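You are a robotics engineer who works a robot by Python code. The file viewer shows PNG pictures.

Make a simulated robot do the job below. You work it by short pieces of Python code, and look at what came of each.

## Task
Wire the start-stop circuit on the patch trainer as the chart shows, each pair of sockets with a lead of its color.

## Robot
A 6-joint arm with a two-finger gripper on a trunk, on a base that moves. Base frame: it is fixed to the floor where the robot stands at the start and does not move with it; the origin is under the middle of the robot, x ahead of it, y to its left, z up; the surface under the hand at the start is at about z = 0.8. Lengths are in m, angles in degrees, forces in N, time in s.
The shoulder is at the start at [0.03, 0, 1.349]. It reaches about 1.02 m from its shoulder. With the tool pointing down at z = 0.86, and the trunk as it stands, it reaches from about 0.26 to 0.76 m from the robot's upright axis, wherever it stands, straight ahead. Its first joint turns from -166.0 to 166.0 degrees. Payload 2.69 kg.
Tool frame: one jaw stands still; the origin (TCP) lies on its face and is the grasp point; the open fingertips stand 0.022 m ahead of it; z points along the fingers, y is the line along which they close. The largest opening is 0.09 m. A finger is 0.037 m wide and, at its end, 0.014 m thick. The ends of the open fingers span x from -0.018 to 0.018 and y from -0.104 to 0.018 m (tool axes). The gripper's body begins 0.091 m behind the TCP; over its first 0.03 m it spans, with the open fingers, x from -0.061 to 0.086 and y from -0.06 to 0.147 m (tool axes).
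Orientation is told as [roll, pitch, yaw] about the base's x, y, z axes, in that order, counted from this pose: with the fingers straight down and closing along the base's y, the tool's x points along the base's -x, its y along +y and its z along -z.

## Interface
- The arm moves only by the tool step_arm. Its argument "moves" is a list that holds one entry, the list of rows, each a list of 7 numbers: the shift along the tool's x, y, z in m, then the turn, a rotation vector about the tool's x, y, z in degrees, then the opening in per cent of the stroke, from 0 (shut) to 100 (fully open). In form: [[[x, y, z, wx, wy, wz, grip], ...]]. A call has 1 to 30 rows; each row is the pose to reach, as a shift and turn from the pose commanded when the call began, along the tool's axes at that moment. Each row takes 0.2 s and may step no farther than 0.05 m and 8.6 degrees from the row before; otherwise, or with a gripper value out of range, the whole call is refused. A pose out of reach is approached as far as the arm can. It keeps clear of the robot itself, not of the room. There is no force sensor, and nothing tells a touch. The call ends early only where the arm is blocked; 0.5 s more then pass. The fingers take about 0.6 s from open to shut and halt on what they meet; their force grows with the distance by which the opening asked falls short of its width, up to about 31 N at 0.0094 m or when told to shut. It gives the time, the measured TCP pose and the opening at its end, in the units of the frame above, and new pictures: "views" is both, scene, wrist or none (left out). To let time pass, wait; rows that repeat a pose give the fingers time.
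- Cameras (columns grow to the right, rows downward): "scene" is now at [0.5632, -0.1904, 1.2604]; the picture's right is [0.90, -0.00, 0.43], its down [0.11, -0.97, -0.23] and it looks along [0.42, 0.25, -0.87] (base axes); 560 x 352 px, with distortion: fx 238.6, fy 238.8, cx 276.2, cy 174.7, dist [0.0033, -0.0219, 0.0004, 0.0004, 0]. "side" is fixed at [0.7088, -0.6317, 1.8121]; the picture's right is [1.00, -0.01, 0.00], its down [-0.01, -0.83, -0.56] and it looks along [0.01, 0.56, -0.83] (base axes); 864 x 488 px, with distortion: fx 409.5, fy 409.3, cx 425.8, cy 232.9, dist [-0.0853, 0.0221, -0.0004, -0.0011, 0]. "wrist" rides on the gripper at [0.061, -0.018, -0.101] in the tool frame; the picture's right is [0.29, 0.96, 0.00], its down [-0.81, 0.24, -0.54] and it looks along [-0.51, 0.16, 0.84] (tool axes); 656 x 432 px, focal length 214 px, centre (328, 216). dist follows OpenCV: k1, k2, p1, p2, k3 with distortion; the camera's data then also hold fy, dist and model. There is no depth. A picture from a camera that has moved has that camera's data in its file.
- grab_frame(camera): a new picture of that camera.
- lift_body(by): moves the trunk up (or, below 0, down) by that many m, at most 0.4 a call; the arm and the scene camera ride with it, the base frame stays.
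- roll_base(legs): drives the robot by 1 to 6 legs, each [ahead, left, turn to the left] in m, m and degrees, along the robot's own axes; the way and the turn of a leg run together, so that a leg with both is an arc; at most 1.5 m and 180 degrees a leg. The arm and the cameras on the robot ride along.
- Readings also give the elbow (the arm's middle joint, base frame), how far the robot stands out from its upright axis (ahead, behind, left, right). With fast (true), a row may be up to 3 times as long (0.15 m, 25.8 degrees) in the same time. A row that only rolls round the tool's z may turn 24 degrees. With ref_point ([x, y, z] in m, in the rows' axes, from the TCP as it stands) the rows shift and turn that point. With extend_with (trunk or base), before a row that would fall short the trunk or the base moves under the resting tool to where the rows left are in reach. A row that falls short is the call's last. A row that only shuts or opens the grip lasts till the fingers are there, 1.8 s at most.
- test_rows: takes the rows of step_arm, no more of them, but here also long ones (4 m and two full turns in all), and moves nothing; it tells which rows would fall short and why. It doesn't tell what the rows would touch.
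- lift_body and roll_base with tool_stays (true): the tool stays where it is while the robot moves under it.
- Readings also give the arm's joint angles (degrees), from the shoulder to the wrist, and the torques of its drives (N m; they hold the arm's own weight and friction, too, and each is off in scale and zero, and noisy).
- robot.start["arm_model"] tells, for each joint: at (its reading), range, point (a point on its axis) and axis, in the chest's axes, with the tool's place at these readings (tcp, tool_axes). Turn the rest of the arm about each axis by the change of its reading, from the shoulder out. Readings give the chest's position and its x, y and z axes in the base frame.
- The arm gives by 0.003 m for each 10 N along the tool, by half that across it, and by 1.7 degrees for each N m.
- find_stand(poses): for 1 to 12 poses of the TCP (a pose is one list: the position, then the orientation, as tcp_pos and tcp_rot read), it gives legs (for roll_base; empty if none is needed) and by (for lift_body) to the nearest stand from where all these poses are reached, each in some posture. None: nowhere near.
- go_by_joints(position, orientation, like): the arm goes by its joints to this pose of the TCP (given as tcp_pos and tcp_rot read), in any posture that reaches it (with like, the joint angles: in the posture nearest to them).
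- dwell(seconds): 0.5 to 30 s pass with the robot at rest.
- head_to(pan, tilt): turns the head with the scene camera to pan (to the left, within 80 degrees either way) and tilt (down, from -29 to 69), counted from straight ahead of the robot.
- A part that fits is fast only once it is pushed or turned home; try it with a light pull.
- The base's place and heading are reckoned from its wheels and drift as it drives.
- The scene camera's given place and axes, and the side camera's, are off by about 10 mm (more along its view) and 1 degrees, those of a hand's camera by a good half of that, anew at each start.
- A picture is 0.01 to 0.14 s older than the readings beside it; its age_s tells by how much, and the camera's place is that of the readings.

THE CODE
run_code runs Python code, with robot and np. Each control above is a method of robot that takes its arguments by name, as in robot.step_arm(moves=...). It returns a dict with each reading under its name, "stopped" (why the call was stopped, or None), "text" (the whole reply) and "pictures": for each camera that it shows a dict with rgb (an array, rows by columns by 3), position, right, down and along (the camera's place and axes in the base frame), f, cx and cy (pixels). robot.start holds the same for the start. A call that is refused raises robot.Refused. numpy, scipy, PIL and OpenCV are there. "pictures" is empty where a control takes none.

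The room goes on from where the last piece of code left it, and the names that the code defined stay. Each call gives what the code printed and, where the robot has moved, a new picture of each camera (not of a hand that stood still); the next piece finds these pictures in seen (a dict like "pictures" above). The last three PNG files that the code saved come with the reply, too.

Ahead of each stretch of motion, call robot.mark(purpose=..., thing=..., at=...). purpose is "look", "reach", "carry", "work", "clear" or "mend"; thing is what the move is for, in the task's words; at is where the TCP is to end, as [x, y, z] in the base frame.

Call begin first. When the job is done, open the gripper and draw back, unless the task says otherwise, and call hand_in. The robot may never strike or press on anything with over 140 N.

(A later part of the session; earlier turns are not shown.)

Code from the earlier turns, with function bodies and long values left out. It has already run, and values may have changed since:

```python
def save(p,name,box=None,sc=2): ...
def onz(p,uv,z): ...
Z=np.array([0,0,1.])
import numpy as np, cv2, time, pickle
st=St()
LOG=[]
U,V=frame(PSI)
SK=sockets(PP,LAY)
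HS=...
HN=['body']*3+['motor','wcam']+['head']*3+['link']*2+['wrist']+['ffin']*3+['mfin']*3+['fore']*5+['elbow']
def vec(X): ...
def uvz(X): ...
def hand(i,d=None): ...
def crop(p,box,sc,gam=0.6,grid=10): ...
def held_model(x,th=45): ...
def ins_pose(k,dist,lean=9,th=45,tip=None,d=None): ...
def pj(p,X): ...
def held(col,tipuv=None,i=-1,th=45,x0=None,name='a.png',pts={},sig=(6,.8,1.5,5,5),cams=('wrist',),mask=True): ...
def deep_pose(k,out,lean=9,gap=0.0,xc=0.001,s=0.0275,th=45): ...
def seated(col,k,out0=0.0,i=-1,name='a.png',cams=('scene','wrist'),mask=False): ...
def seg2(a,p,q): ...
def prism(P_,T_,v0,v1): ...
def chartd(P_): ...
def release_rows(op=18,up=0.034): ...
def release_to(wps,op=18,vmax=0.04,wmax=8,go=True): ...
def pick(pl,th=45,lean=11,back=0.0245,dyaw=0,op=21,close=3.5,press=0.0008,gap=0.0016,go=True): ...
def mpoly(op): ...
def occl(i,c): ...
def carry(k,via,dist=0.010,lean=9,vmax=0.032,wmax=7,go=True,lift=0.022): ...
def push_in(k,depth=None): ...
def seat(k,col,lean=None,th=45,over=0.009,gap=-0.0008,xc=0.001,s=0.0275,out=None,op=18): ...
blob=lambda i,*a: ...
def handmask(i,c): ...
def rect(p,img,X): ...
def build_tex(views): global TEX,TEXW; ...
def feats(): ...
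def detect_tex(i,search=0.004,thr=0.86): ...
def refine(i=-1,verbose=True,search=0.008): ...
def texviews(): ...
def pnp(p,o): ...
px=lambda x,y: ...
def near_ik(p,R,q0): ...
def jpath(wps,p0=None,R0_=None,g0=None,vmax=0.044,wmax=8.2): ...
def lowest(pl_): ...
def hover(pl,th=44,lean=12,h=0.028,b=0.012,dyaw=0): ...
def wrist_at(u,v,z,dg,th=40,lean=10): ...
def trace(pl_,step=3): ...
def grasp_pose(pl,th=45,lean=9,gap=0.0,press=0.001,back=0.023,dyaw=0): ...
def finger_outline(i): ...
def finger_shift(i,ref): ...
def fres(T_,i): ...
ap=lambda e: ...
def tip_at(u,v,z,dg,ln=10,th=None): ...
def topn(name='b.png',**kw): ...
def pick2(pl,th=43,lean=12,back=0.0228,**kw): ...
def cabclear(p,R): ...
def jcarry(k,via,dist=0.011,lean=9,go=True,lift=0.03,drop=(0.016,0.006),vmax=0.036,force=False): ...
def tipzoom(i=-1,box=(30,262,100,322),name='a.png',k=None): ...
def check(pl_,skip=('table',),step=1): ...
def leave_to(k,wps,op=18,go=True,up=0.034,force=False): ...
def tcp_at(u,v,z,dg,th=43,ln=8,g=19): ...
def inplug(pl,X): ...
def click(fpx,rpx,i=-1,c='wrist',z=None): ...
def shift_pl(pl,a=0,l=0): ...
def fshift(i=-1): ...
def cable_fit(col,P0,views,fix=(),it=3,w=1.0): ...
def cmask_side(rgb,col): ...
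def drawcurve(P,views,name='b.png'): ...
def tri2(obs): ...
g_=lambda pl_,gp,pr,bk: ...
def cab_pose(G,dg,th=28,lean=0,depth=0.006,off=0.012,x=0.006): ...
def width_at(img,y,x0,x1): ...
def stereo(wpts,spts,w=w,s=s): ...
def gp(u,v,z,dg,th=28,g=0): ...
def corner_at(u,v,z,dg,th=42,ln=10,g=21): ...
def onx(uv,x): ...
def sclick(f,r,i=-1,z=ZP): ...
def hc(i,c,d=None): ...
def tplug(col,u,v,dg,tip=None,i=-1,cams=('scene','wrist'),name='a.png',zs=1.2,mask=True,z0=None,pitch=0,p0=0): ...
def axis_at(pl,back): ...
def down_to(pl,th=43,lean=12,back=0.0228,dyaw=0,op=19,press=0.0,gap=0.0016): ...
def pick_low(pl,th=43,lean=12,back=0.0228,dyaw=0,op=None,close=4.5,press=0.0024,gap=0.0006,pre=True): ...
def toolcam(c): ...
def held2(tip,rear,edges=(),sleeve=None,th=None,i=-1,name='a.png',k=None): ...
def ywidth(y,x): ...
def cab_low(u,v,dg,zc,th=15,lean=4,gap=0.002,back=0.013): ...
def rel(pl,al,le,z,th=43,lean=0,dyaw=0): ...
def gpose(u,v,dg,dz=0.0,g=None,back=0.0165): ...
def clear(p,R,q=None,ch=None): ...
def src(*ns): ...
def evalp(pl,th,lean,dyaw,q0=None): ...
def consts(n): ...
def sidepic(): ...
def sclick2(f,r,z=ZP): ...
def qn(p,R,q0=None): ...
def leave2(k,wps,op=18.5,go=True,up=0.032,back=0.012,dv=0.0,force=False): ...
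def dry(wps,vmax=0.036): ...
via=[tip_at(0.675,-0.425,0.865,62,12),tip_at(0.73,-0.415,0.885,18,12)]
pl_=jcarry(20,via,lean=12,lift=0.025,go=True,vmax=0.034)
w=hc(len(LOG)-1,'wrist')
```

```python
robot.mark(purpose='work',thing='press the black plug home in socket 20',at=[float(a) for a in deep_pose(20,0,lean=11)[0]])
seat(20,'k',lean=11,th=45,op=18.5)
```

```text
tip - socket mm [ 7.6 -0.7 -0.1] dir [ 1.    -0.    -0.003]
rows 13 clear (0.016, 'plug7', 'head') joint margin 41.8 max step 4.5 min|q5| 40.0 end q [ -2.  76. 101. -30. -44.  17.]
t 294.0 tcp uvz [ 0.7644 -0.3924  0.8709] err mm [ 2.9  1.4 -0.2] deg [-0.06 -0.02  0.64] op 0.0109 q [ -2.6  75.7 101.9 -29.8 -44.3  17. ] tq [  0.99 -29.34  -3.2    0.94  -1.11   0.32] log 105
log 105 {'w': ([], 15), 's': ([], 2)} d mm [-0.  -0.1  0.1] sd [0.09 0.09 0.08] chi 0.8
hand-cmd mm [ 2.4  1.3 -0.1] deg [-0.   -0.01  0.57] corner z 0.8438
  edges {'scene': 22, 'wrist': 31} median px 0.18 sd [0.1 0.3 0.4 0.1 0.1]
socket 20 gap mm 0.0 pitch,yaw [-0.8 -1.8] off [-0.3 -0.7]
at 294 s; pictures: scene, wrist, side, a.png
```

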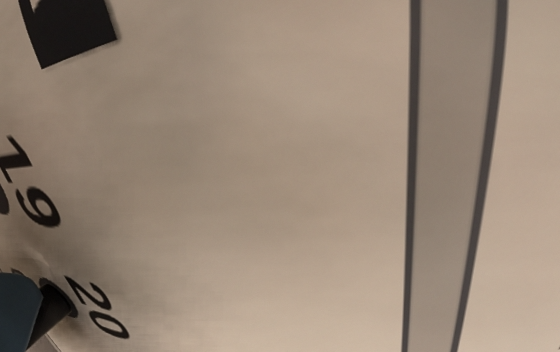

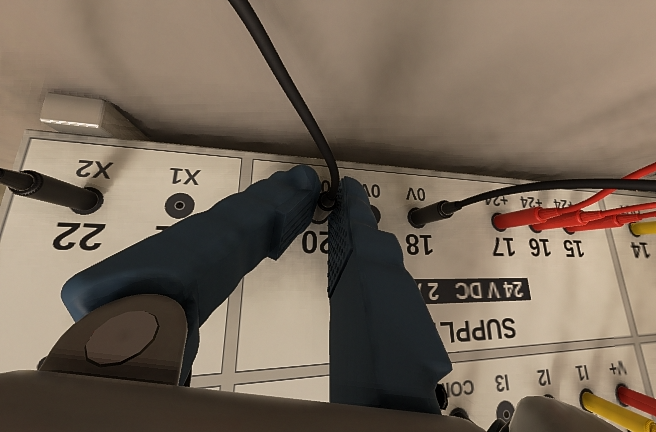

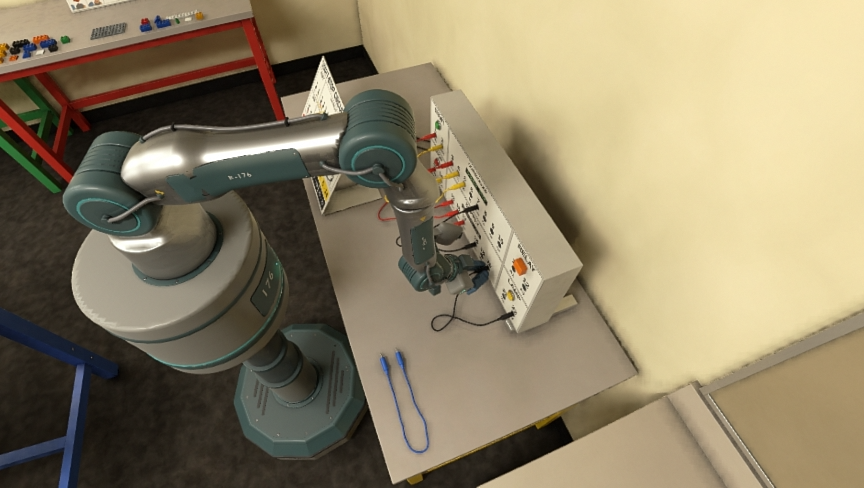

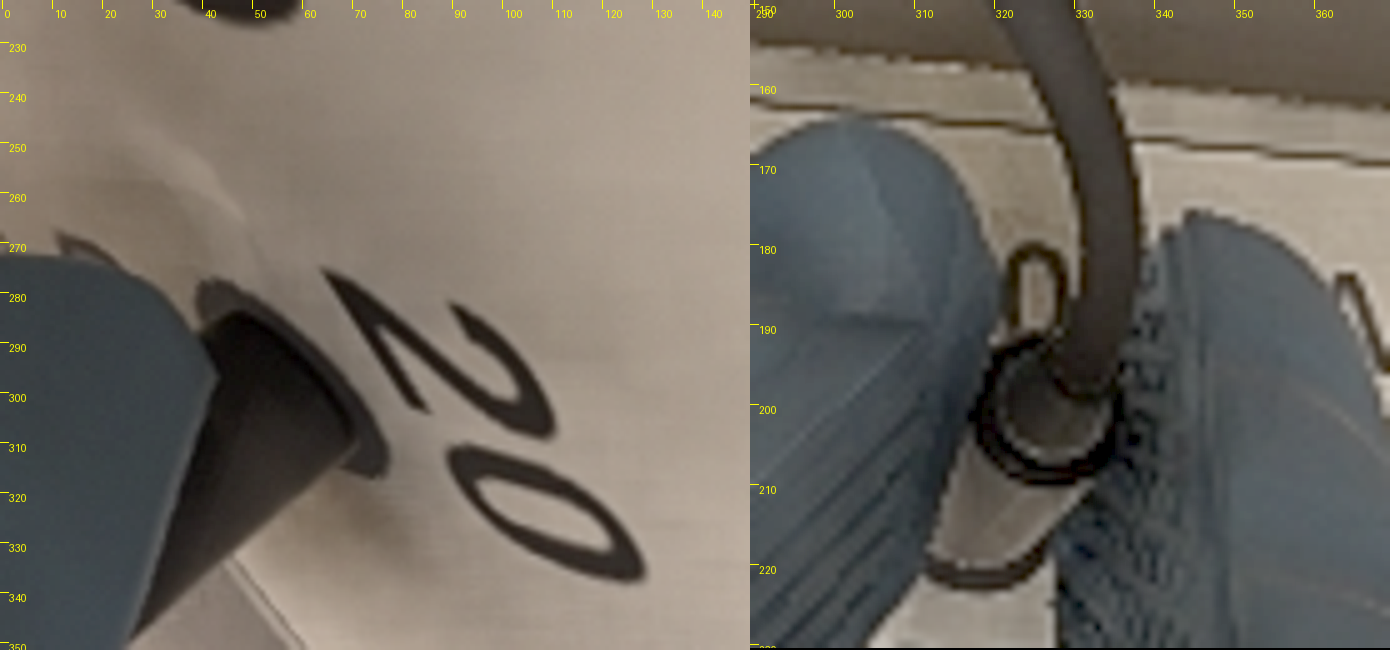

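```python
sd=sidepic()
save(sd,'a.png',box=(0,0,480,488),sc=2.4)
import dis
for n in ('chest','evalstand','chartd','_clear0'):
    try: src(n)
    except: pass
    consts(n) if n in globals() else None
print({k:v for k,v in st.r.items() if k not in('pictures','text')})
```

```text
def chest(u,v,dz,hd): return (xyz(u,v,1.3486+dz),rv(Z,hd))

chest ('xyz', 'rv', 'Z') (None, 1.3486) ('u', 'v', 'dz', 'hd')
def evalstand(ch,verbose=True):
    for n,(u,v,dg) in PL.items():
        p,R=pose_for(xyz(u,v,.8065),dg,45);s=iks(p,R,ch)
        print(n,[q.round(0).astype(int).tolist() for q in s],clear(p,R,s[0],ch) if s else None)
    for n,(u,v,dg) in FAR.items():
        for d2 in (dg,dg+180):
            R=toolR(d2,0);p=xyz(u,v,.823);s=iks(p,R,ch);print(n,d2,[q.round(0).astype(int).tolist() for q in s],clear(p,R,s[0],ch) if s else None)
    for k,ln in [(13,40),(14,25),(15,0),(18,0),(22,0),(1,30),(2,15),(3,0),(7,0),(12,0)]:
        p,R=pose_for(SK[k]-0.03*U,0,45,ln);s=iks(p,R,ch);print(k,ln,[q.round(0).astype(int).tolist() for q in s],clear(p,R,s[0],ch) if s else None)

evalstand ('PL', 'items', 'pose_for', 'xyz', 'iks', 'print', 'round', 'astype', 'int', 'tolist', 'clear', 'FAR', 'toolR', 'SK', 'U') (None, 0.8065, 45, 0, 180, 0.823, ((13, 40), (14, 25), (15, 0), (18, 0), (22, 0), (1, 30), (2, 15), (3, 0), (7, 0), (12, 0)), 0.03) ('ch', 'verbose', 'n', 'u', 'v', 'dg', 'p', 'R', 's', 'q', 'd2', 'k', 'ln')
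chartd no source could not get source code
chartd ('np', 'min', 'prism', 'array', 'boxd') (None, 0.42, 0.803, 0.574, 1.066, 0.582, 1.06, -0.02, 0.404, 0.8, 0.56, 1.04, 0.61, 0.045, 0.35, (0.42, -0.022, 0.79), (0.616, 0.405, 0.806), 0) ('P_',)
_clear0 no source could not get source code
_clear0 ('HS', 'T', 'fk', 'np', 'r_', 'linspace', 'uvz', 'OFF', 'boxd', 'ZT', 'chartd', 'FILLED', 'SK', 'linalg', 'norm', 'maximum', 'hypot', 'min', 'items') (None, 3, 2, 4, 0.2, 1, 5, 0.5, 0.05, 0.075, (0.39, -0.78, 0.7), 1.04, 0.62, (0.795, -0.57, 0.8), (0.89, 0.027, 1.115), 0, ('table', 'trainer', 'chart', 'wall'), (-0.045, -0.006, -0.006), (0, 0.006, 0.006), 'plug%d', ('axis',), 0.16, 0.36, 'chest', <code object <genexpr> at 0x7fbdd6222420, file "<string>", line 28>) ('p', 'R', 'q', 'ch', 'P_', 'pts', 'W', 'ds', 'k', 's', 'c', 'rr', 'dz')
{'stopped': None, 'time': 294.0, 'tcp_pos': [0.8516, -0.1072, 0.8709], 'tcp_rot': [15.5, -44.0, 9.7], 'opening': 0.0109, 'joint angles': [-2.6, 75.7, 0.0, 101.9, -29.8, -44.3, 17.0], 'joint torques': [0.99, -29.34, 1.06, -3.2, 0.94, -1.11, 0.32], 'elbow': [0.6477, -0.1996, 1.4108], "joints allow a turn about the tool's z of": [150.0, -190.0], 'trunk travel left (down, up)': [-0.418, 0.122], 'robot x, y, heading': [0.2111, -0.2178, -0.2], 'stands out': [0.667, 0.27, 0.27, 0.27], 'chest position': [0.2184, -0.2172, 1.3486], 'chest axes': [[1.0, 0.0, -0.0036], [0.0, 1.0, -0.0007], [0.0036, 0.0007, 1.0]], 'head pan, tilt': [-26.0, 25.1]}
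at 294 s; pictures: a.png
```

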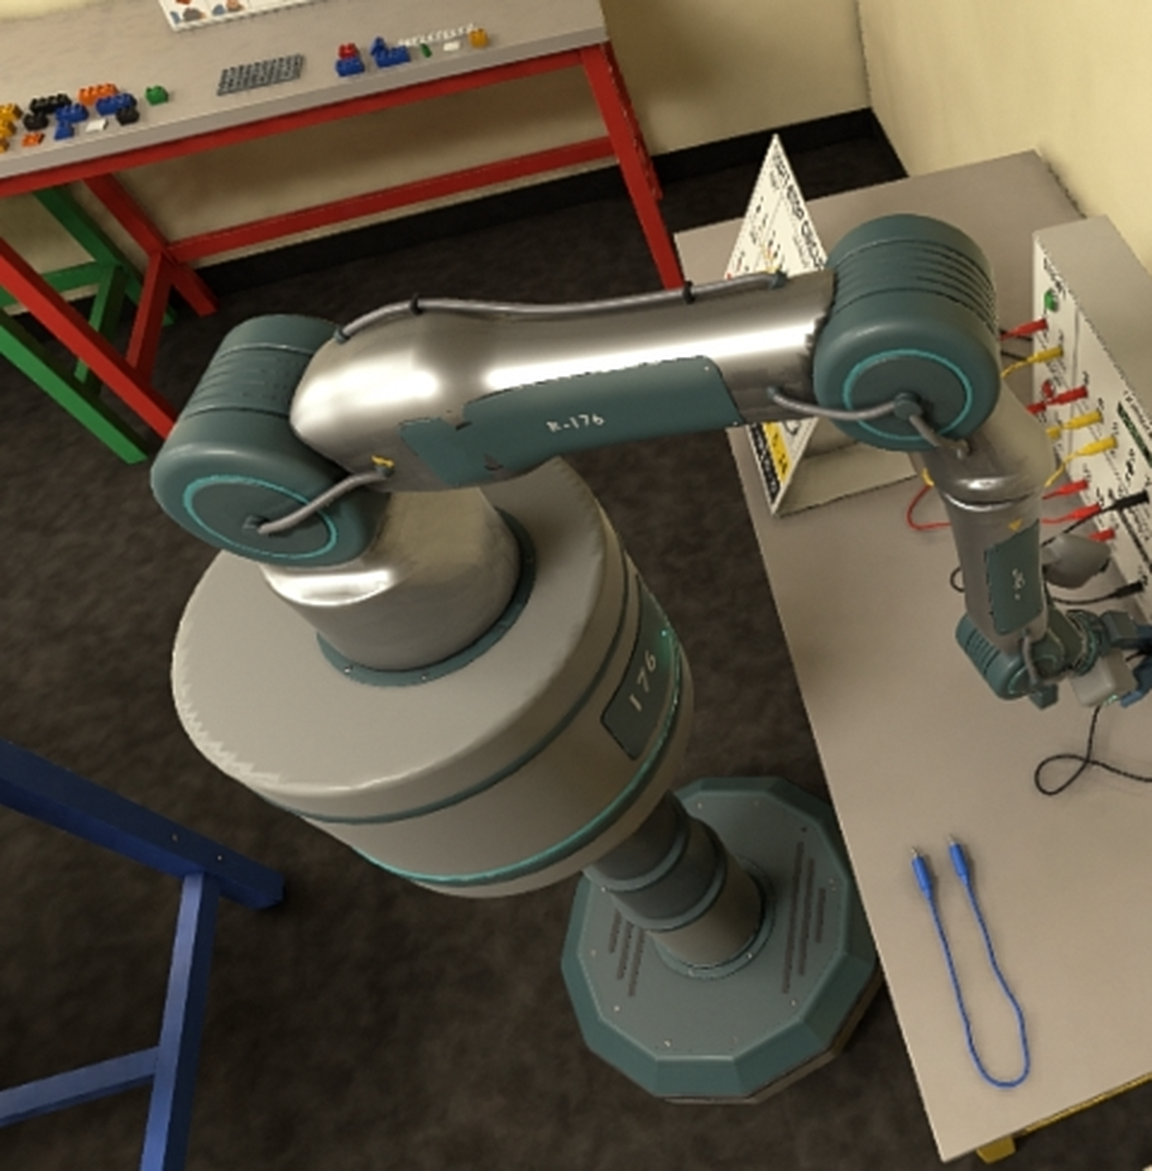

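```python
for n,p_,z in (('red leg R',(285,122),0),('red leg L',(73,192),0),('red top R front',(254,16),0.8),('red top front L',(0,76),0.8),('blue leg',(115,372),0),('green',(58,190),0),('table far-left front',(281,98),0.8),('base centre',(297,388),0.2)):
    print(n,uvz(onz(sd,p_,z)).round(2))
print(uvz(st.ch[0]))
print(HN, np.round(HS,3).tolist())
```

```text
red leg R [0.34 1.5  0.  ]
red leg L [-1.01  1.39  0.  ]
red top R front [0.37 1.33 0.8 ]
red top front L [-0.79  1.31  0.8 ]
blue leg [-0.7   0.12  0.  ]
green [-1.11  1.44  0.  ]
table far-left front [0.4  0.62 0.8 ]
base centre [ 0.12 -0.3   0.2 ]
[ 0.1318 -0.2788  1.3486]
['body', 'body', 'body', 'motor', 'wcam', 'head', 'head', 'head', 'link', 'link', 'wrist', 'ffin', 'ffin', 'ffin', 'mfin', 'mfin', 'mfin', 'fore', 'fore', 'fore', 'fore', 'fore', 'elbow'] [[0.0, -0.03, -0.115, 0.04], [0.0, -0.01, -0.115, 0.04], [0.0, 0.01, -0.115, 0.04], [-0.032, 0.0, -0.115, 0.026], [0.072, -0.02, -0.115, 0.023], [0.0, 0.091, -0.162, 0.033], [-0.016, 0.085, -0.135, 0.033], [-0.032, 0.078, -0.108, 0.033], [0.0, 0.0, -0.15, 0.048], [0.0, 0.0, -0.2, 0.048], [0.0, 0.0, -0.24, 0.068], [0.0, 0.018, -0.08, 0.022], [0.0, 0.015, -0.055, 0.022], [0.0, 0.012, -0.03, 0.022], [0.0, -0.05, -0.08, 0.022], [0.0, -0.042, -0.055, 0.022], [0.0, -0.035, -0.03, 0.022]]
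at 294 s; pictures: none, as the robot has not moved
```

```python
crop(sd,(365,335,425,395),12,0.7,5).save('a.png')
ba=(0.499,-0.506,90)
for dy in (0,-8,-15): print(dy,evalp(ba,42,12,dy))
t,d=held_model(np.array([-2,0,4,0,-3]),42)
for ln in (0,4,8):
    p,R=ins_pose(21,-0.008,ln,42,tip=t,d=d);q=qn(p,R);c1=clear(p,R,q,st.ch)
    p,R=deep_pose(21,-0.003,lean=ln);q=qn(p,R);print(ln,c1,clear(p,R,q,st.ch))
```

```text
0 [([27.0, 85.0, 78.0, -156.0, -59.0, 27.0], 8, (0.019, 'table', 'mfin'))]
-8 [([29.0, 84.0, 81.0, -151.0, -56.0, 28.0], 13, (0.019, 'table', 'mfin'))]
-15 [([30.0, 84.0, 84.0, -145.0, -54.0, 28.0], 19, (0.019, 'table', 'mfin'))]
0 (0.01, 'lamp', 'mfin') (0.005, 'plug22', 'mfin')
4 (0.01, 'lamp', 'mfin') (0.002, 'plug22', 'mfin')
8 (0.008, 'plug22', 'mfin') (-0.001, 'plug22', 'mfin')
at 294 s; pictures: a.png
```

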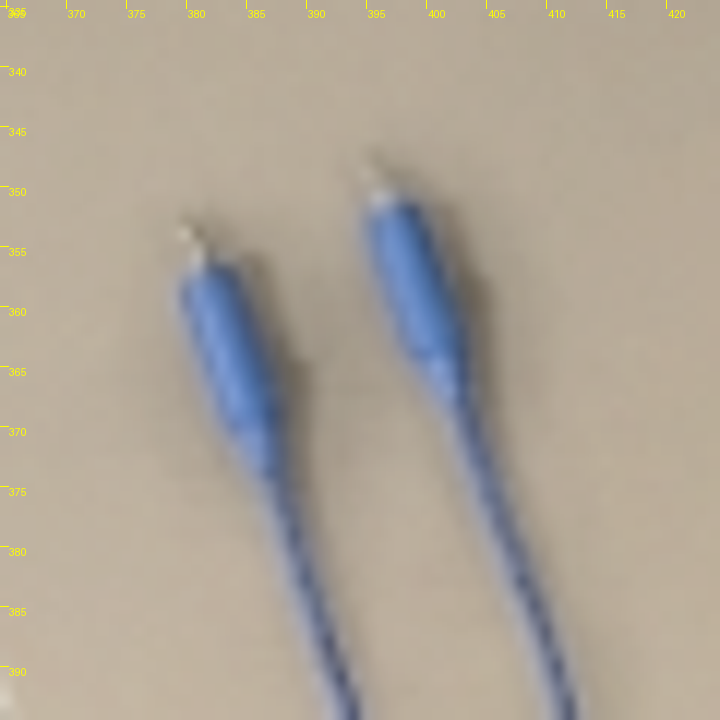

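```python
ba=sclick2((396.7,351.3),(400.9,364.3))
ph,Rh=hover(ba,th=42,lean=12,h=0.03,b=0.01,dyaw=-5)
print(uvz(ph).round(3))
wps=[tcp_at(0.65,-0.44,0.93,15,44,11),tcp_at(0.54,-0.51,0.935,60,43,12),(ph+0.03*Z,Rh,20),(ph,Rh,20)]
pl_=leave2(20,wps,op=18.5,back=0.026,up=0.026,dv=-0.002,go=False);trace(pl_,2)
```

```text
[ 0.499 -0.504 88.264] 0.035
[ 0.496 -0.538  0.857]
rows 13 clear (0.049, 'table', 'mfin') joint margin 11.6 max step 14.0 min|q5| 46.0 end q [  29.   80.   84. -152.  -57.   28.]
lowest finger z 0.871 first rows [[0.761, -0.393, 0.871], [0.747, -0.391, 0.886], [0.718, -0.408, 0.908]]
0 [ 0.761 -0.394  0.871] [ -2.  76. 102. -30. -44.  17.] (0.005, 'plug20', 'ffin')
2 [ 0.747 -0.391  0.886] [ -2.  74. 106. -30. -46.  16.] (0.025, 'plug20', 'ffin')
4 [ 0.685 -0.429  0.922] [  8.  68. 114. -44. -47.  13.] (0.093, 'lamp', 'mfin')
6 [ 0.629 -0.442  0.932] [ 17.  67. 115. -69. -47.  14.] (0.124, 'table', 'mfin')
8 [ 0.59  -0.463  0.939] [ 24.  67. 111. -95. -48.  22.] (0.129, 'table', 'mfin')
10 [ 0.556 -0.494  0.938] [  28.   68.  104. -119.  -50.   29.] (0.129, 'table', 'mfin')
12 [ 0.531 -0.516  0.931] [  29.   69.   98. -136.  -53.   30.] (0.124, 'table', 'mfin')
14 [ 0.5   -0.532  0.903] [  29.   74.   90. -150.  -57.   29.] (0.096, 'table', 'mfin')
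16 [ 0.496 -0.538  0.857] [  29.   80.   84. -152.  -57.   28.] (0.049, 'table', 'mfin')
at 294 s; pictures: none, as the robot has not moved
```

```python
robot.mark(purpose='reach',thing='blue lead for 9-21, first plug',at=[float(a) for a in ph])
pl_=leave2(20,wps,op=18.5,back=0.026,up=0.026,dv=-0.002,go=True)
```

```text
rows 13 clear (0.049, 'table', 'mfin') joint margin 11.6 max step 14.0 min|q5| 46.0 end q [  29.   80.   84. -152.  -57.   28.]
lowest finger z 0.871 first rows [[0.761, -0.393, 0.871], [0.747, -0.391, 0.886], [0.718, -0.408, 0.908]]
t 299.5 tcp uvz [ 0.4956 -0.5381  0.8574] err mm [-0.1 -0.3  0.6] deg [ 0.14  0.06 -0.21] op 0.0178 q [  28.8   79.7   84.9 -151.9  -56.5   28.1] tq [ -0.16 -31.73  -4.41   0.38  -1.92   0.33] log 106
log 106 {'w': ([], 0), 's': ([8, 19], 0)} d mm [ 0.2 -0.1 -0.3] sd [0.54 0.52 0.5 ] chi 0.43
hand-cmd mm [ 1.7 -0.8 -0.2] deg [ 0.15  0.12 -0.15] corner z 0.8294
at 300 s; pictures: scene, wrist, side
```

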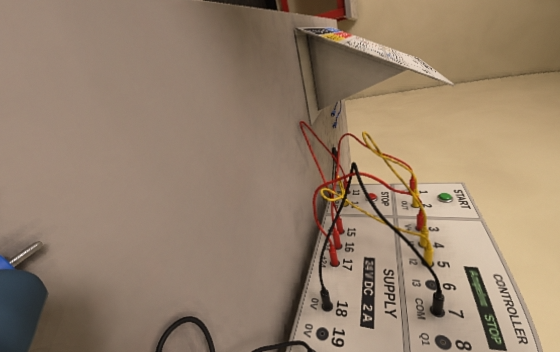

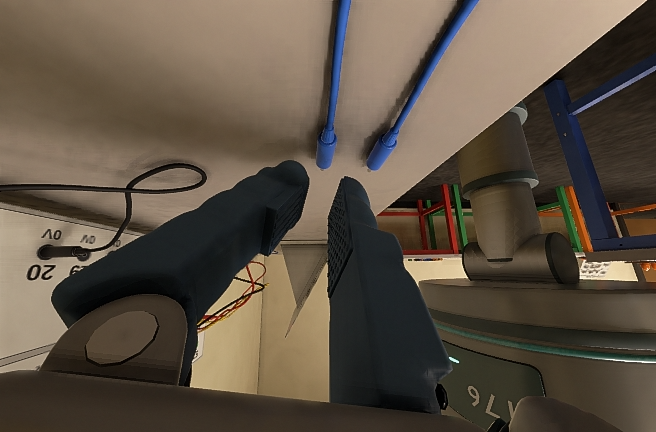

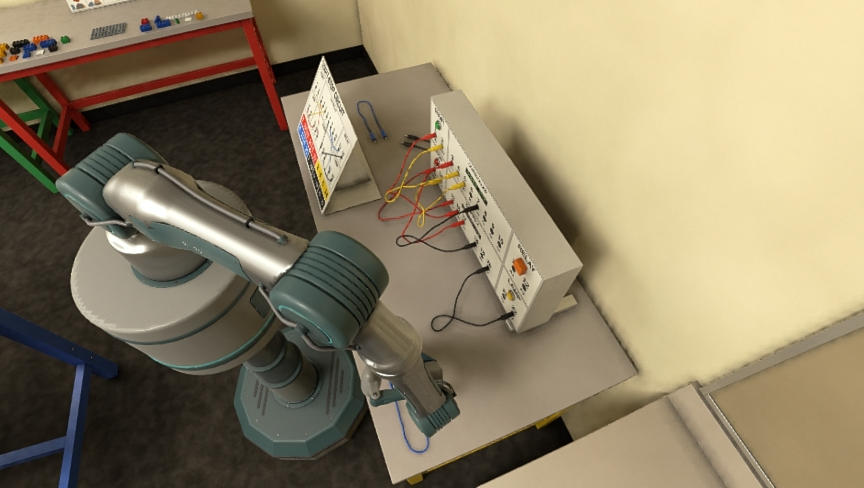

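```python
c0=click((323.5,163.5),(327.5,139));print(c0)
pl=tplug('b',*c0,cams=('wrist',),zs=0.05)
c1=click((373,165),(389,140));print(c1)
plo=tplug('b',*c1,cams=('wrist',),zs=0.05,name='b.png')
```

```text
click len 0.033
(np.float64(0.49932862062863426), np.float64(-0.5042454827336393), 89.32517303307137)
  edges {'wrist': 73} median px 0.18 sd [0.1 0.2 0.2 0.1 0. ]
plug u,v,dir,z,pitch [ 0.4997 -0.5072 89.1174  0.8066 -0.0014] moved [ 0.3 -3.  -0.2 -0.  -0. ]
click len 0.0347
(np.float64(0.45899760689398017), np.float64(-0.5037147726512934), 89.28545193791577)
  edges {'wrist': 74} median px 0.2 sd [0.1 0.2 0.3 0.1 0. ]
plug u,v,dir,z,pitch [ 0.4594 -0.5065 89.4911  0.8066 -0.0005] moved [ 0.4 -2.8  0.2 -0.  -0. ]
at 300 s; pictures: a.png, b.png
```

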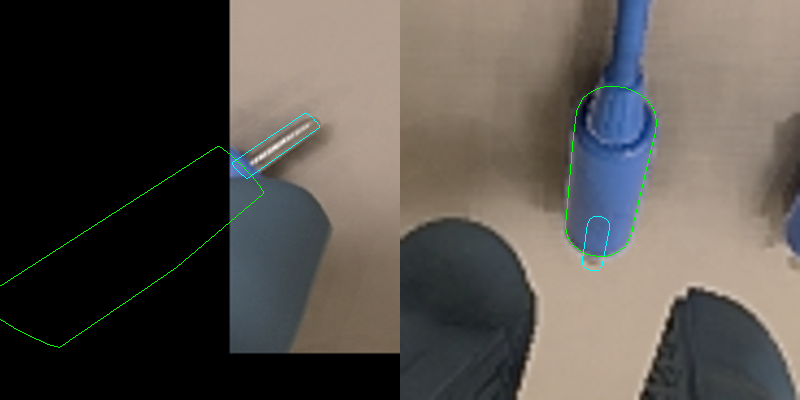

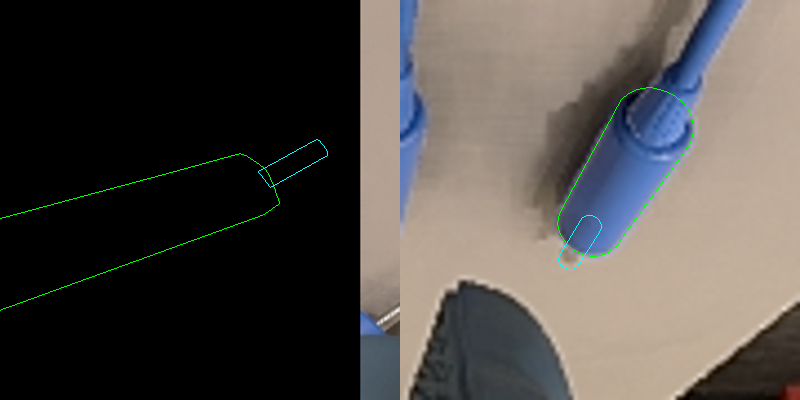

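```python
kw=dict(th=42,lean=12,back=0.0232,dyaw=-4,gap=0.0012,press=0.0029)
pg,Rg=grasp_pose(pl,**kw)
robot.mark(purpose='reach',thing='blue lead for 9-21, first plug',at=[float(a) for a in pg])
pick2(pl,op=20,**kw)
```

```text
rows 6 clear (0.018, 'table', 'mfin') joint margin 11.3 max step 1.7 min|q5| 56.0 end q [  28.   84.   80. -153.  -56.   28.]
t 301.2 tcp uvz [ 0.4981 -0.5313  0.826 ] err mm [ 1.4 -0.3  0.8] deg [0.16 0.07 0.16] op 0.0086 q [  27.8   83.9   81.3 -152.4  -56.    27.2] tq [ -0.12 -28.18  -4.32   0.    -1.23   0.25] log 107
log 107 {'w': ([], 0), 's': ([6], 0)} d mm [ 0.2 -0.3  0.1] sd [0.61 0.68 0.51] chi 0.1
hand-cmd mm [ 1.7 -1.   1. ] deg [0.19 0.03 0.07] corner z 0.7989
at 301 s; pictures: scene, wrist, side, a.png
```

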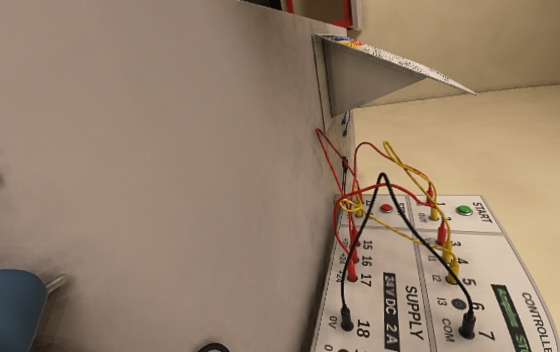

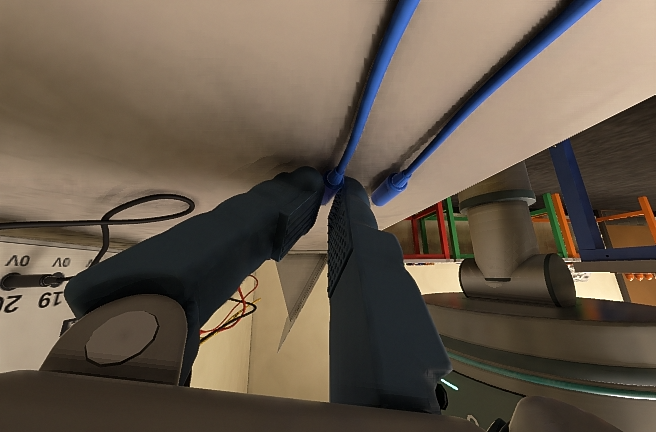

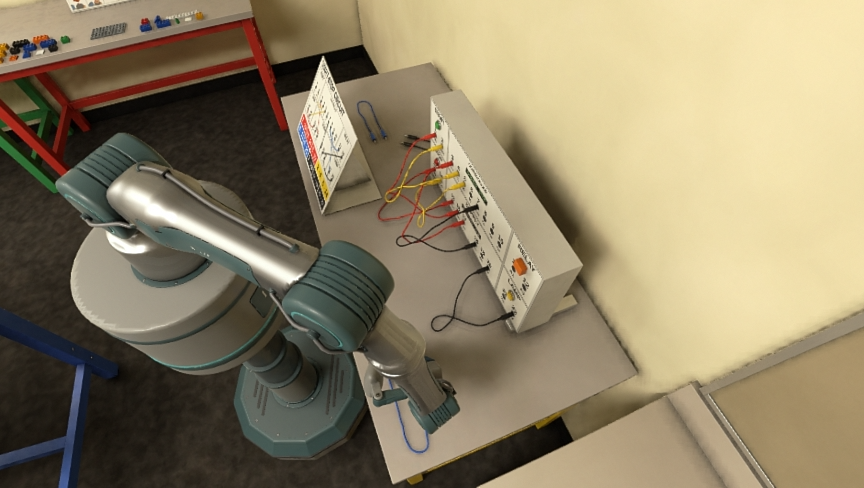

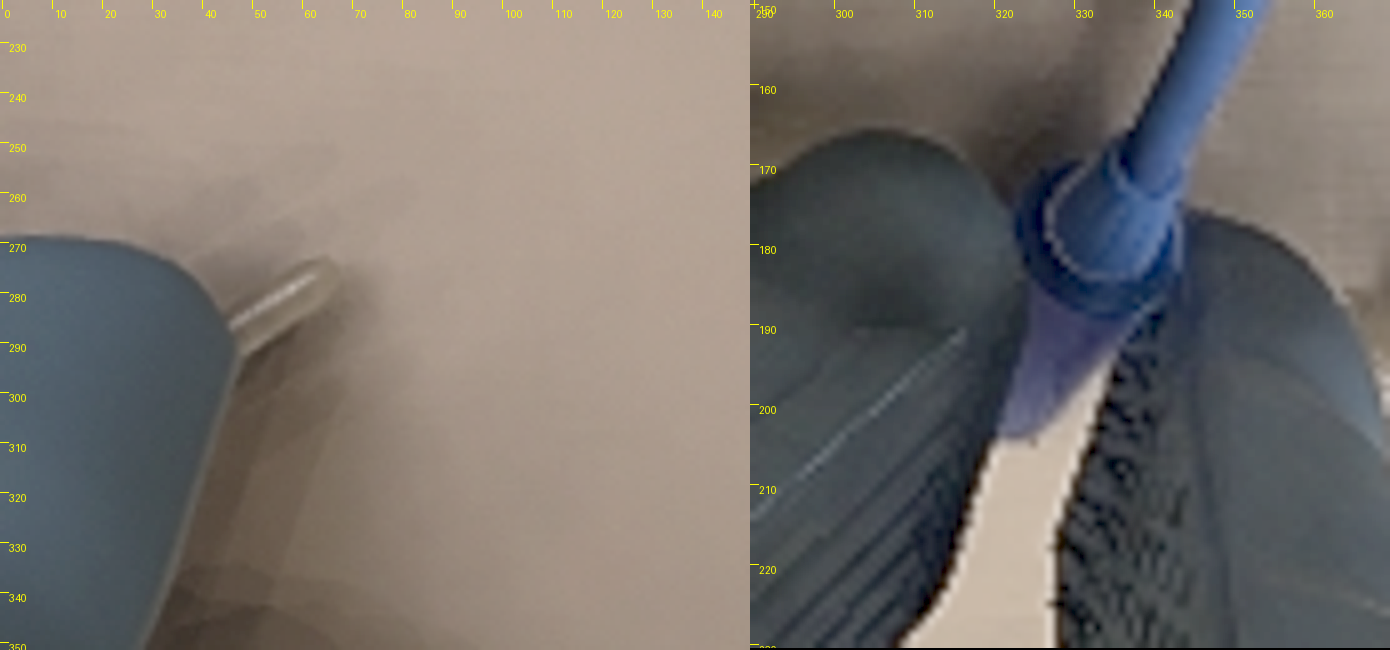

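```python
s_=fshift()
held('b',np.array((66,274.3))-s_,th=42,name='b.png')
via=[tip_at(0.55,-0.52,0.885,68,10),tip_at(0.67,-0.515,0.91,28,5),tip_at(0.74,-0.495,0.89,5,2)]
pl_=jcarry(21,via,lean=1,lift=0.025,go=False,vmax=0.034);trace(pl_,2)
robot.mark(purpose='carry',thing='blue plug to socket 21',at=[float(a) for a in ins_pose(21,0.011,1,st.th)[0]])
if abs(st.hx[4])<8 and abs(st.hx[3])<6: pl_=jcarry(21,via,lean=1,lift=0.025,go=True,vmax=0.034)
```

```text
scene shift (array([ 5.324 , -4.5835]), np.float64(0.14652625150680454))
  edges {'wrist': 17} median px 0.06 sd [0.1 0.3 0.7 1.6 0.6]
held x [-1.7  0.4  4.1  0.4 -2.8] tip [-0.0156 -0.0065  0.0373] world tip [ 0.5042 -0.4957  0.8079] dir [ 0.1302  0.9915 -0.002 ]
rows 15 clear (0.027, 'plug22', 'mfin') joint margin 11.3 max step 13.3 min|q5| 36.0 end q [  5.  73. 100. -33. -36.   7.]
0 [ 0.496 -0.531  0.841] [  28.   82.   82. -153.  -57.   28.] (0.034, 'table', 'mfin')
2 [ 0.52  -0.549  0.89 ] [  30.   76.   87. -145.  -56.   30.] (0.084, 'table', 'mfin')
4 [ 0.56  -0.545  0.918] [  30.   72.   93. -129.  -52.   30.] (0.112, 'table', 'mfin')
6 [ 0.6   -0.534  0.928] [  27.   69.  100. -109.  -46.   25.] (0.124, 'table', 'mfin')
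8 [ 0.635 -0.528  0.928] [ 23.  67. 105. -85. -41.  19.] (0.119, 'plug22', 'mfin')
10 [ 0.679 -0.517  0.923] [ 17.  68. 107. -59. -41.  11.] (0.089, 'plug22', 'mfin')
12 [ 0.714 -0.486  0.899] [  8.  70. 107. -35. -39.   5.] (0.052, 'plug22', 'mfin')
14 [ 0.747 -0.482  0.881] [  5.  73. 100. -33. -36.   7.] (0.019, 'plug22', 'mfin')
rows 15 clear (0.027, 'plug22', 'mfin') joint margin 11.3 max step 13.3 min|q5| 36.0 end q [  5.  73. 100. -33. -36.   7.]
t 305.2 tcp uvz [ 0.7484 -0.4814  0.8825] err mm [1.1 0.1 1. ] deg [ 0.11 -0.07 -0.23] op 0.0086 q [  5.   73.  101.2 -32.7 -36.9   6.4] tq [  0.05 -32.08  -3.69   0.05  -1.99   0.39] log 108
log 108 {'w': ([19], 14), 's': ([21], 4)} d mm [ 0.3  0.8 -0.8] sd [0.07 0.08 0.11] chi 0.75
hand-cmd mm [1.4 0.1 0.5] deg [ 0.2  -0.05 -0.03] corner z 0.8536
at 305 s; pictures: scene, wrist, side, b.png, a.png
```

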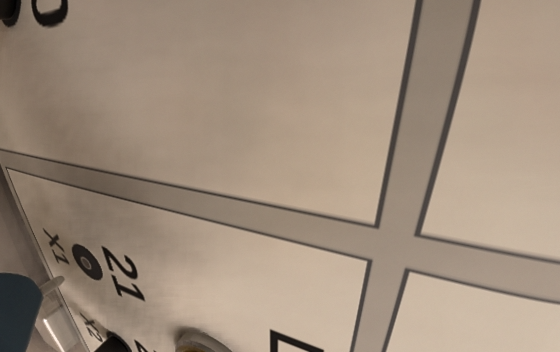

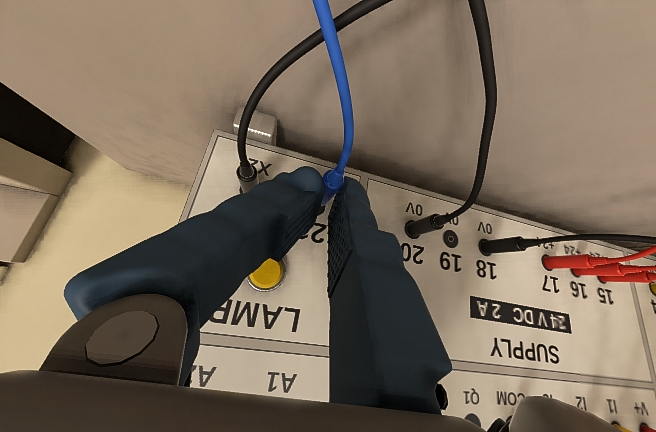

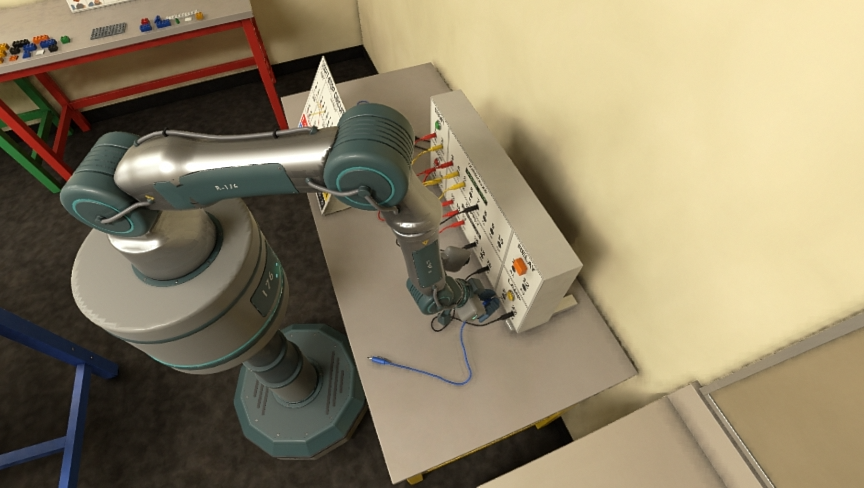

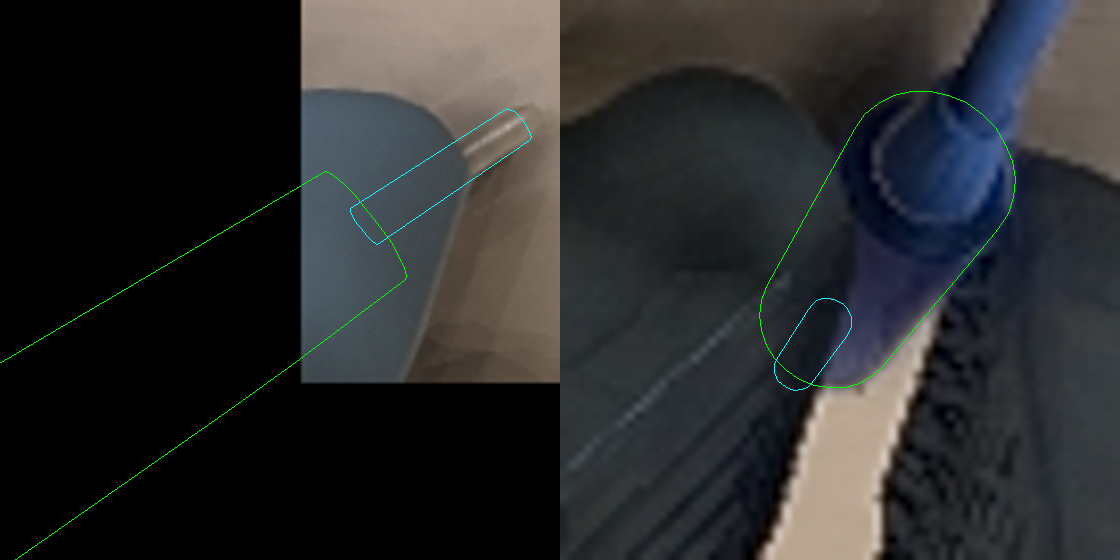

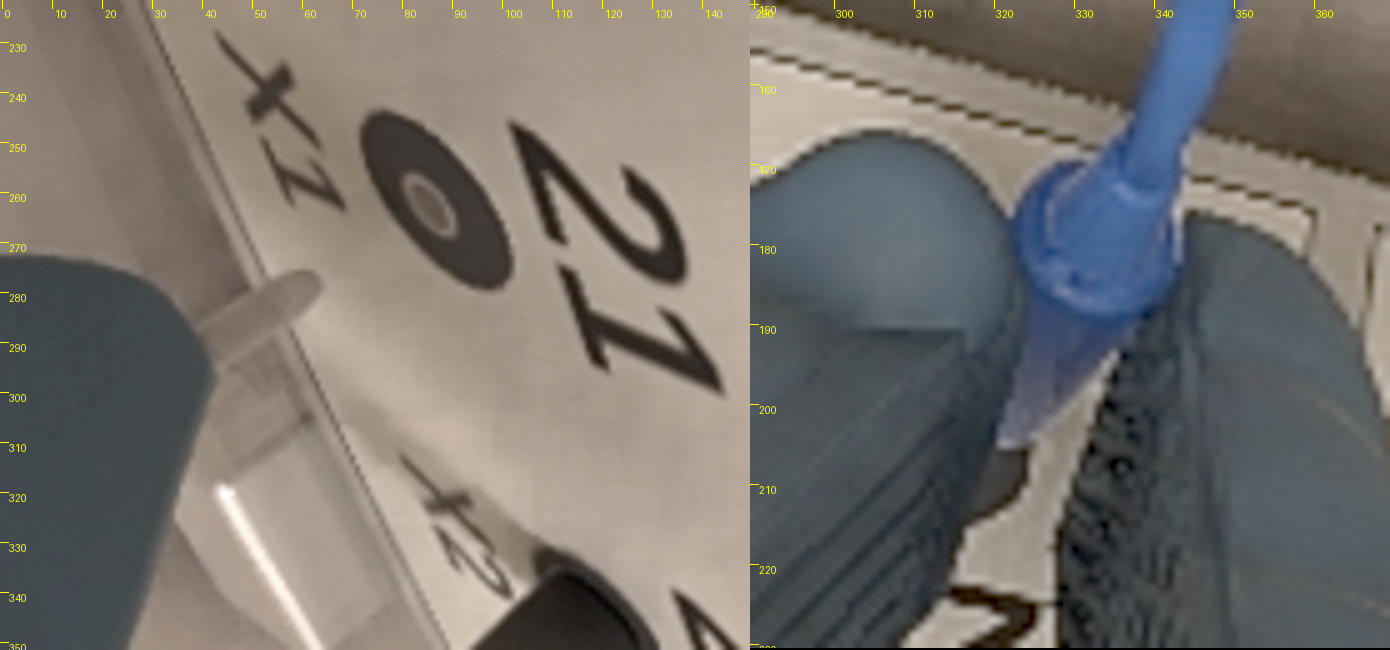

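```python
print(fshift())
held('b',(63.2,277),th=42,x0=st.hx,pts={21:SK[21]},name='b.png')
e=vec(hand(len(LOG)-1)[0]+hand(len(LOG)-1)[1]@st.tip-SK[21])
robot.mark(purpose='work',thing='blue plug into socket 21',at=[float(a) for a in st.p+0.016*U])
if np.abs(e[1:]).max()<0.002 and abs(st.hx[4]+2.8)<3: push_in(21,0.0075)
```

```text
scene shift (array([ 0.1481, -0.0935]), np.float64(0.12004494607683609))
[ 0.1481 -0.0935]
  edges {'wrist': 38} median px 0.2 sd [0.1 0.1 0.2 0.5 0.2]
held x [-0.7  0.2  3.9  0.  -2.8] tip [-0.0161 -0.0068  0.0383] world tip [ 0.7865 -0.486   0.8639] dir [ 1.     -0.0008 -0.0057]
tip - 21 [-8.5 -0.   0. ]
tip - socket mm [-8.5 -0.   0. ] dir [ 1.    -0.001 -0.006]
t 306.7 tcp uvz [ 0.7634 -0.4811  0.8807] err mm [-1.3  0.4 -0.5] deg [ 0.09  0.15 -0.17] op 0.0086 q [  4.2  73.4  98.9 -32.6 -35.3   7.3] tq [ -1.99 -32.64  -6.94   0.25  -2.96   0.26] log 109
log 109 {'w': ([19], 13), 's': ([], 3)} d mm [0.1 0.1 0.1] sd [0.11 0.13 0.13] chi 0.9
hand-cmd mm [-1.8  0.1  0.2] deg [ 0.08  0.22 -0.15] corner z 0.8531
tip - socket mm [ 5.7 -0.1 -0.4] dir [ 1.    -0.002 -0.005]
room mm 9.8
at 307 s; pictures: scene, wrist, side, b.png, a.png
```

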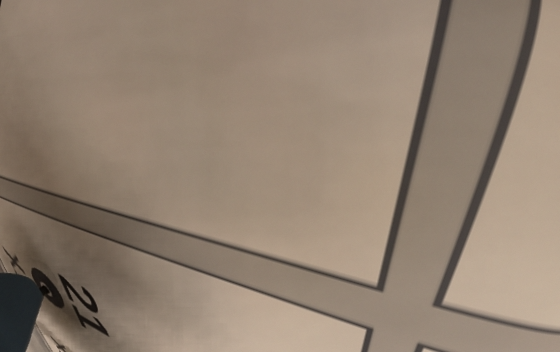

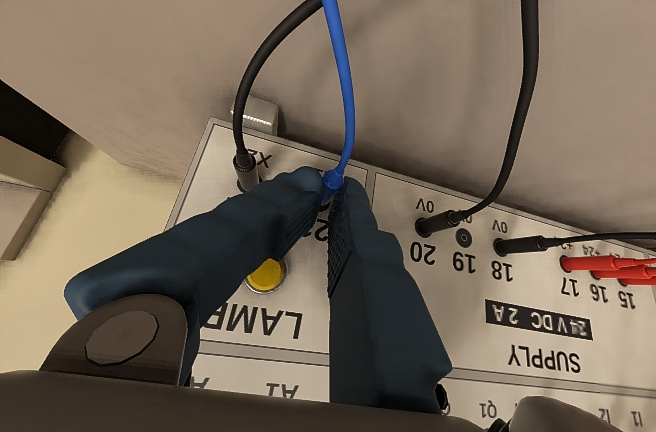

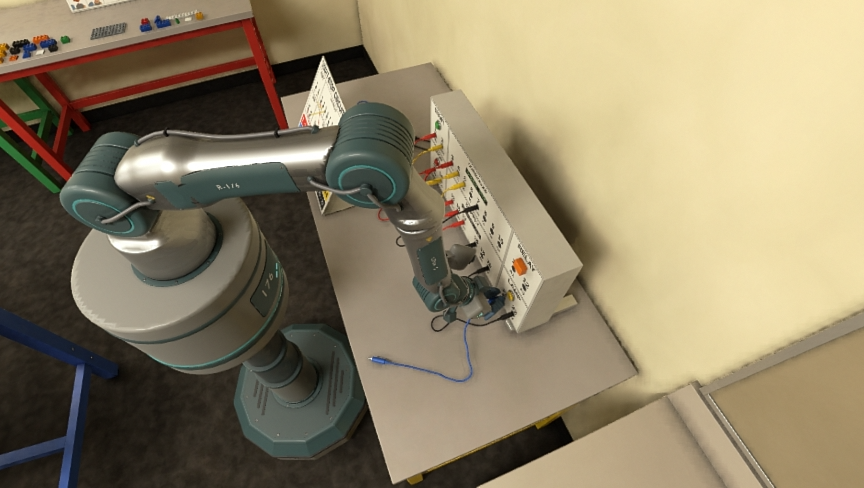

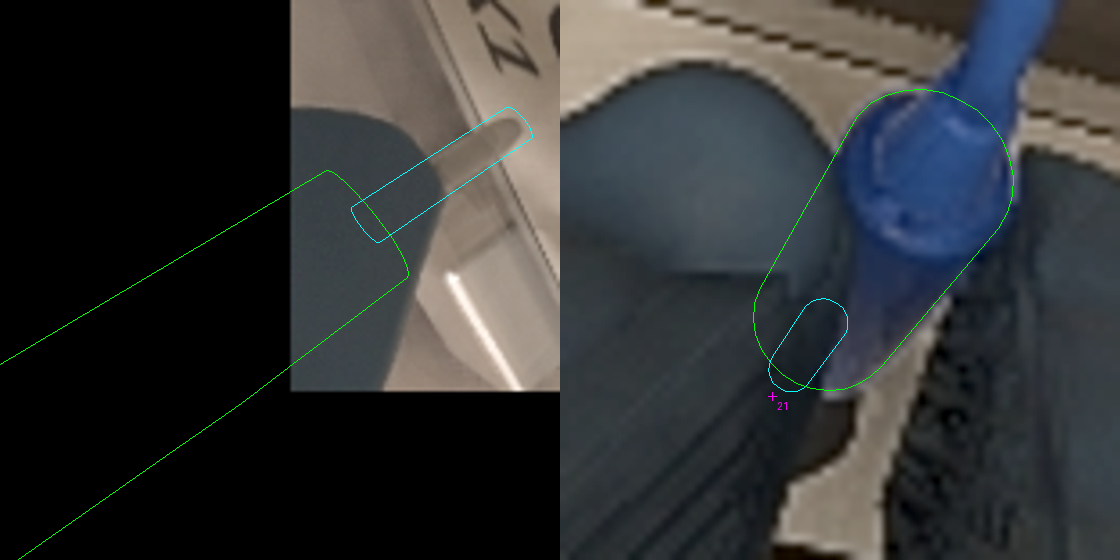

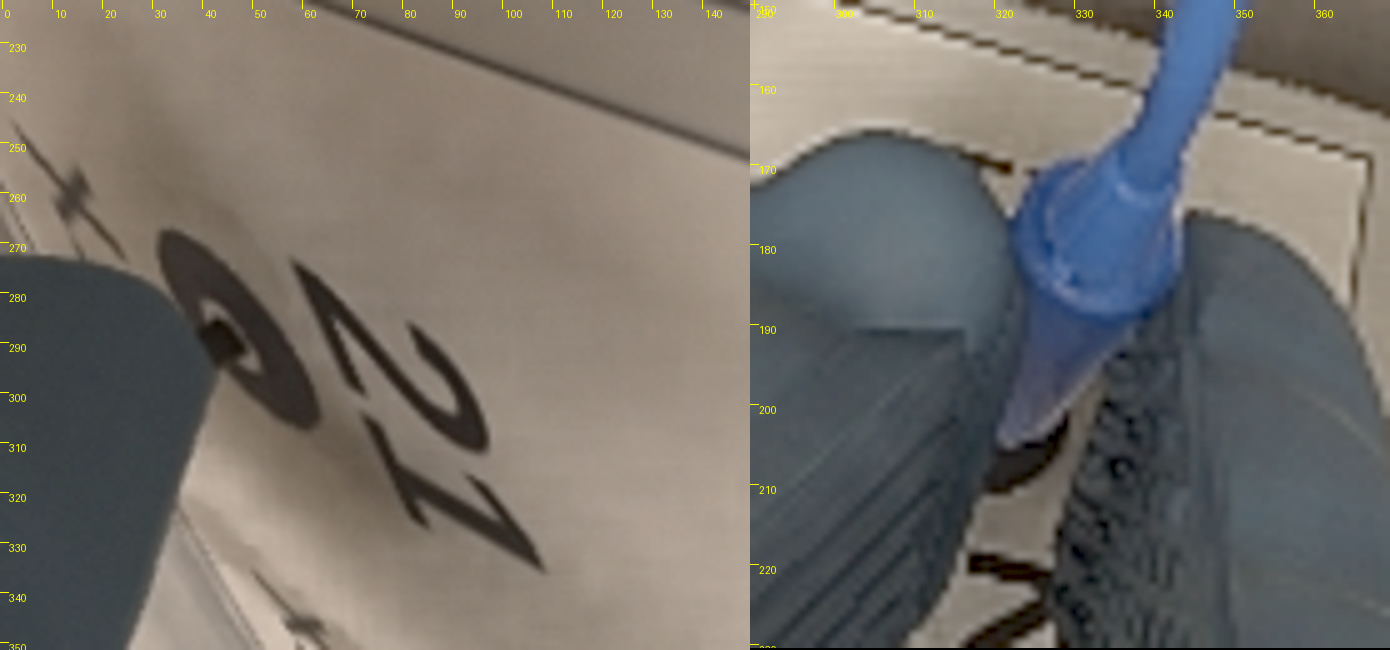

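```python
robot.mark(purpose='work',thing='press the blue plug home in socket 21',at=[float(a) for a in deep_pose(21,0,lean=1)[0]])
seat(21,'b',lean=1,th=45,op=18)
```

```text
tip - socket mm [ 5.7 -0.1 -0.4] dir [ 1.    -0.002 -0.005]
rows 13 clear (0.011, 'plug22', 'mfin') joint margin 41.5 max step 3.3 min|q5| 35.0 end q [  4.  76.  98. -28. -40.   5.]
t 310.2 tcp uvz [ 0.7621 -0.4801  0.8697] err mm [ 2.6  1.5 -0.1] deg [0.12 0.04 0.45] op 0.0105 q [  4.1  75.8  99.  -27.7 -40.5   4.6] tq [  1.7  -31.62  -3.71   0.9   -1.81   0.5 ] log 110
log 110 {'w': ([19], 12), 's': ([], 2)} d mm [ 0.3 -0.1 -0.4] sd [0.12 0.12 0.13] chi 1.14
hand-cmd mm [2.6 0.5 0.3] deg [0.1  0.05 0.31] corner z 0.8419
  edges {'scene': 25, 'wrist': 20} median px 0.2 sd [0.1 0.4 0.4 0.1 0.1]
socket 21 gap mm 0.2 pitch,yaw [ 2.  -1.8] off [-0.4 -0.9]
at 310 s; pictures: scene, wrist, side, a.png
```

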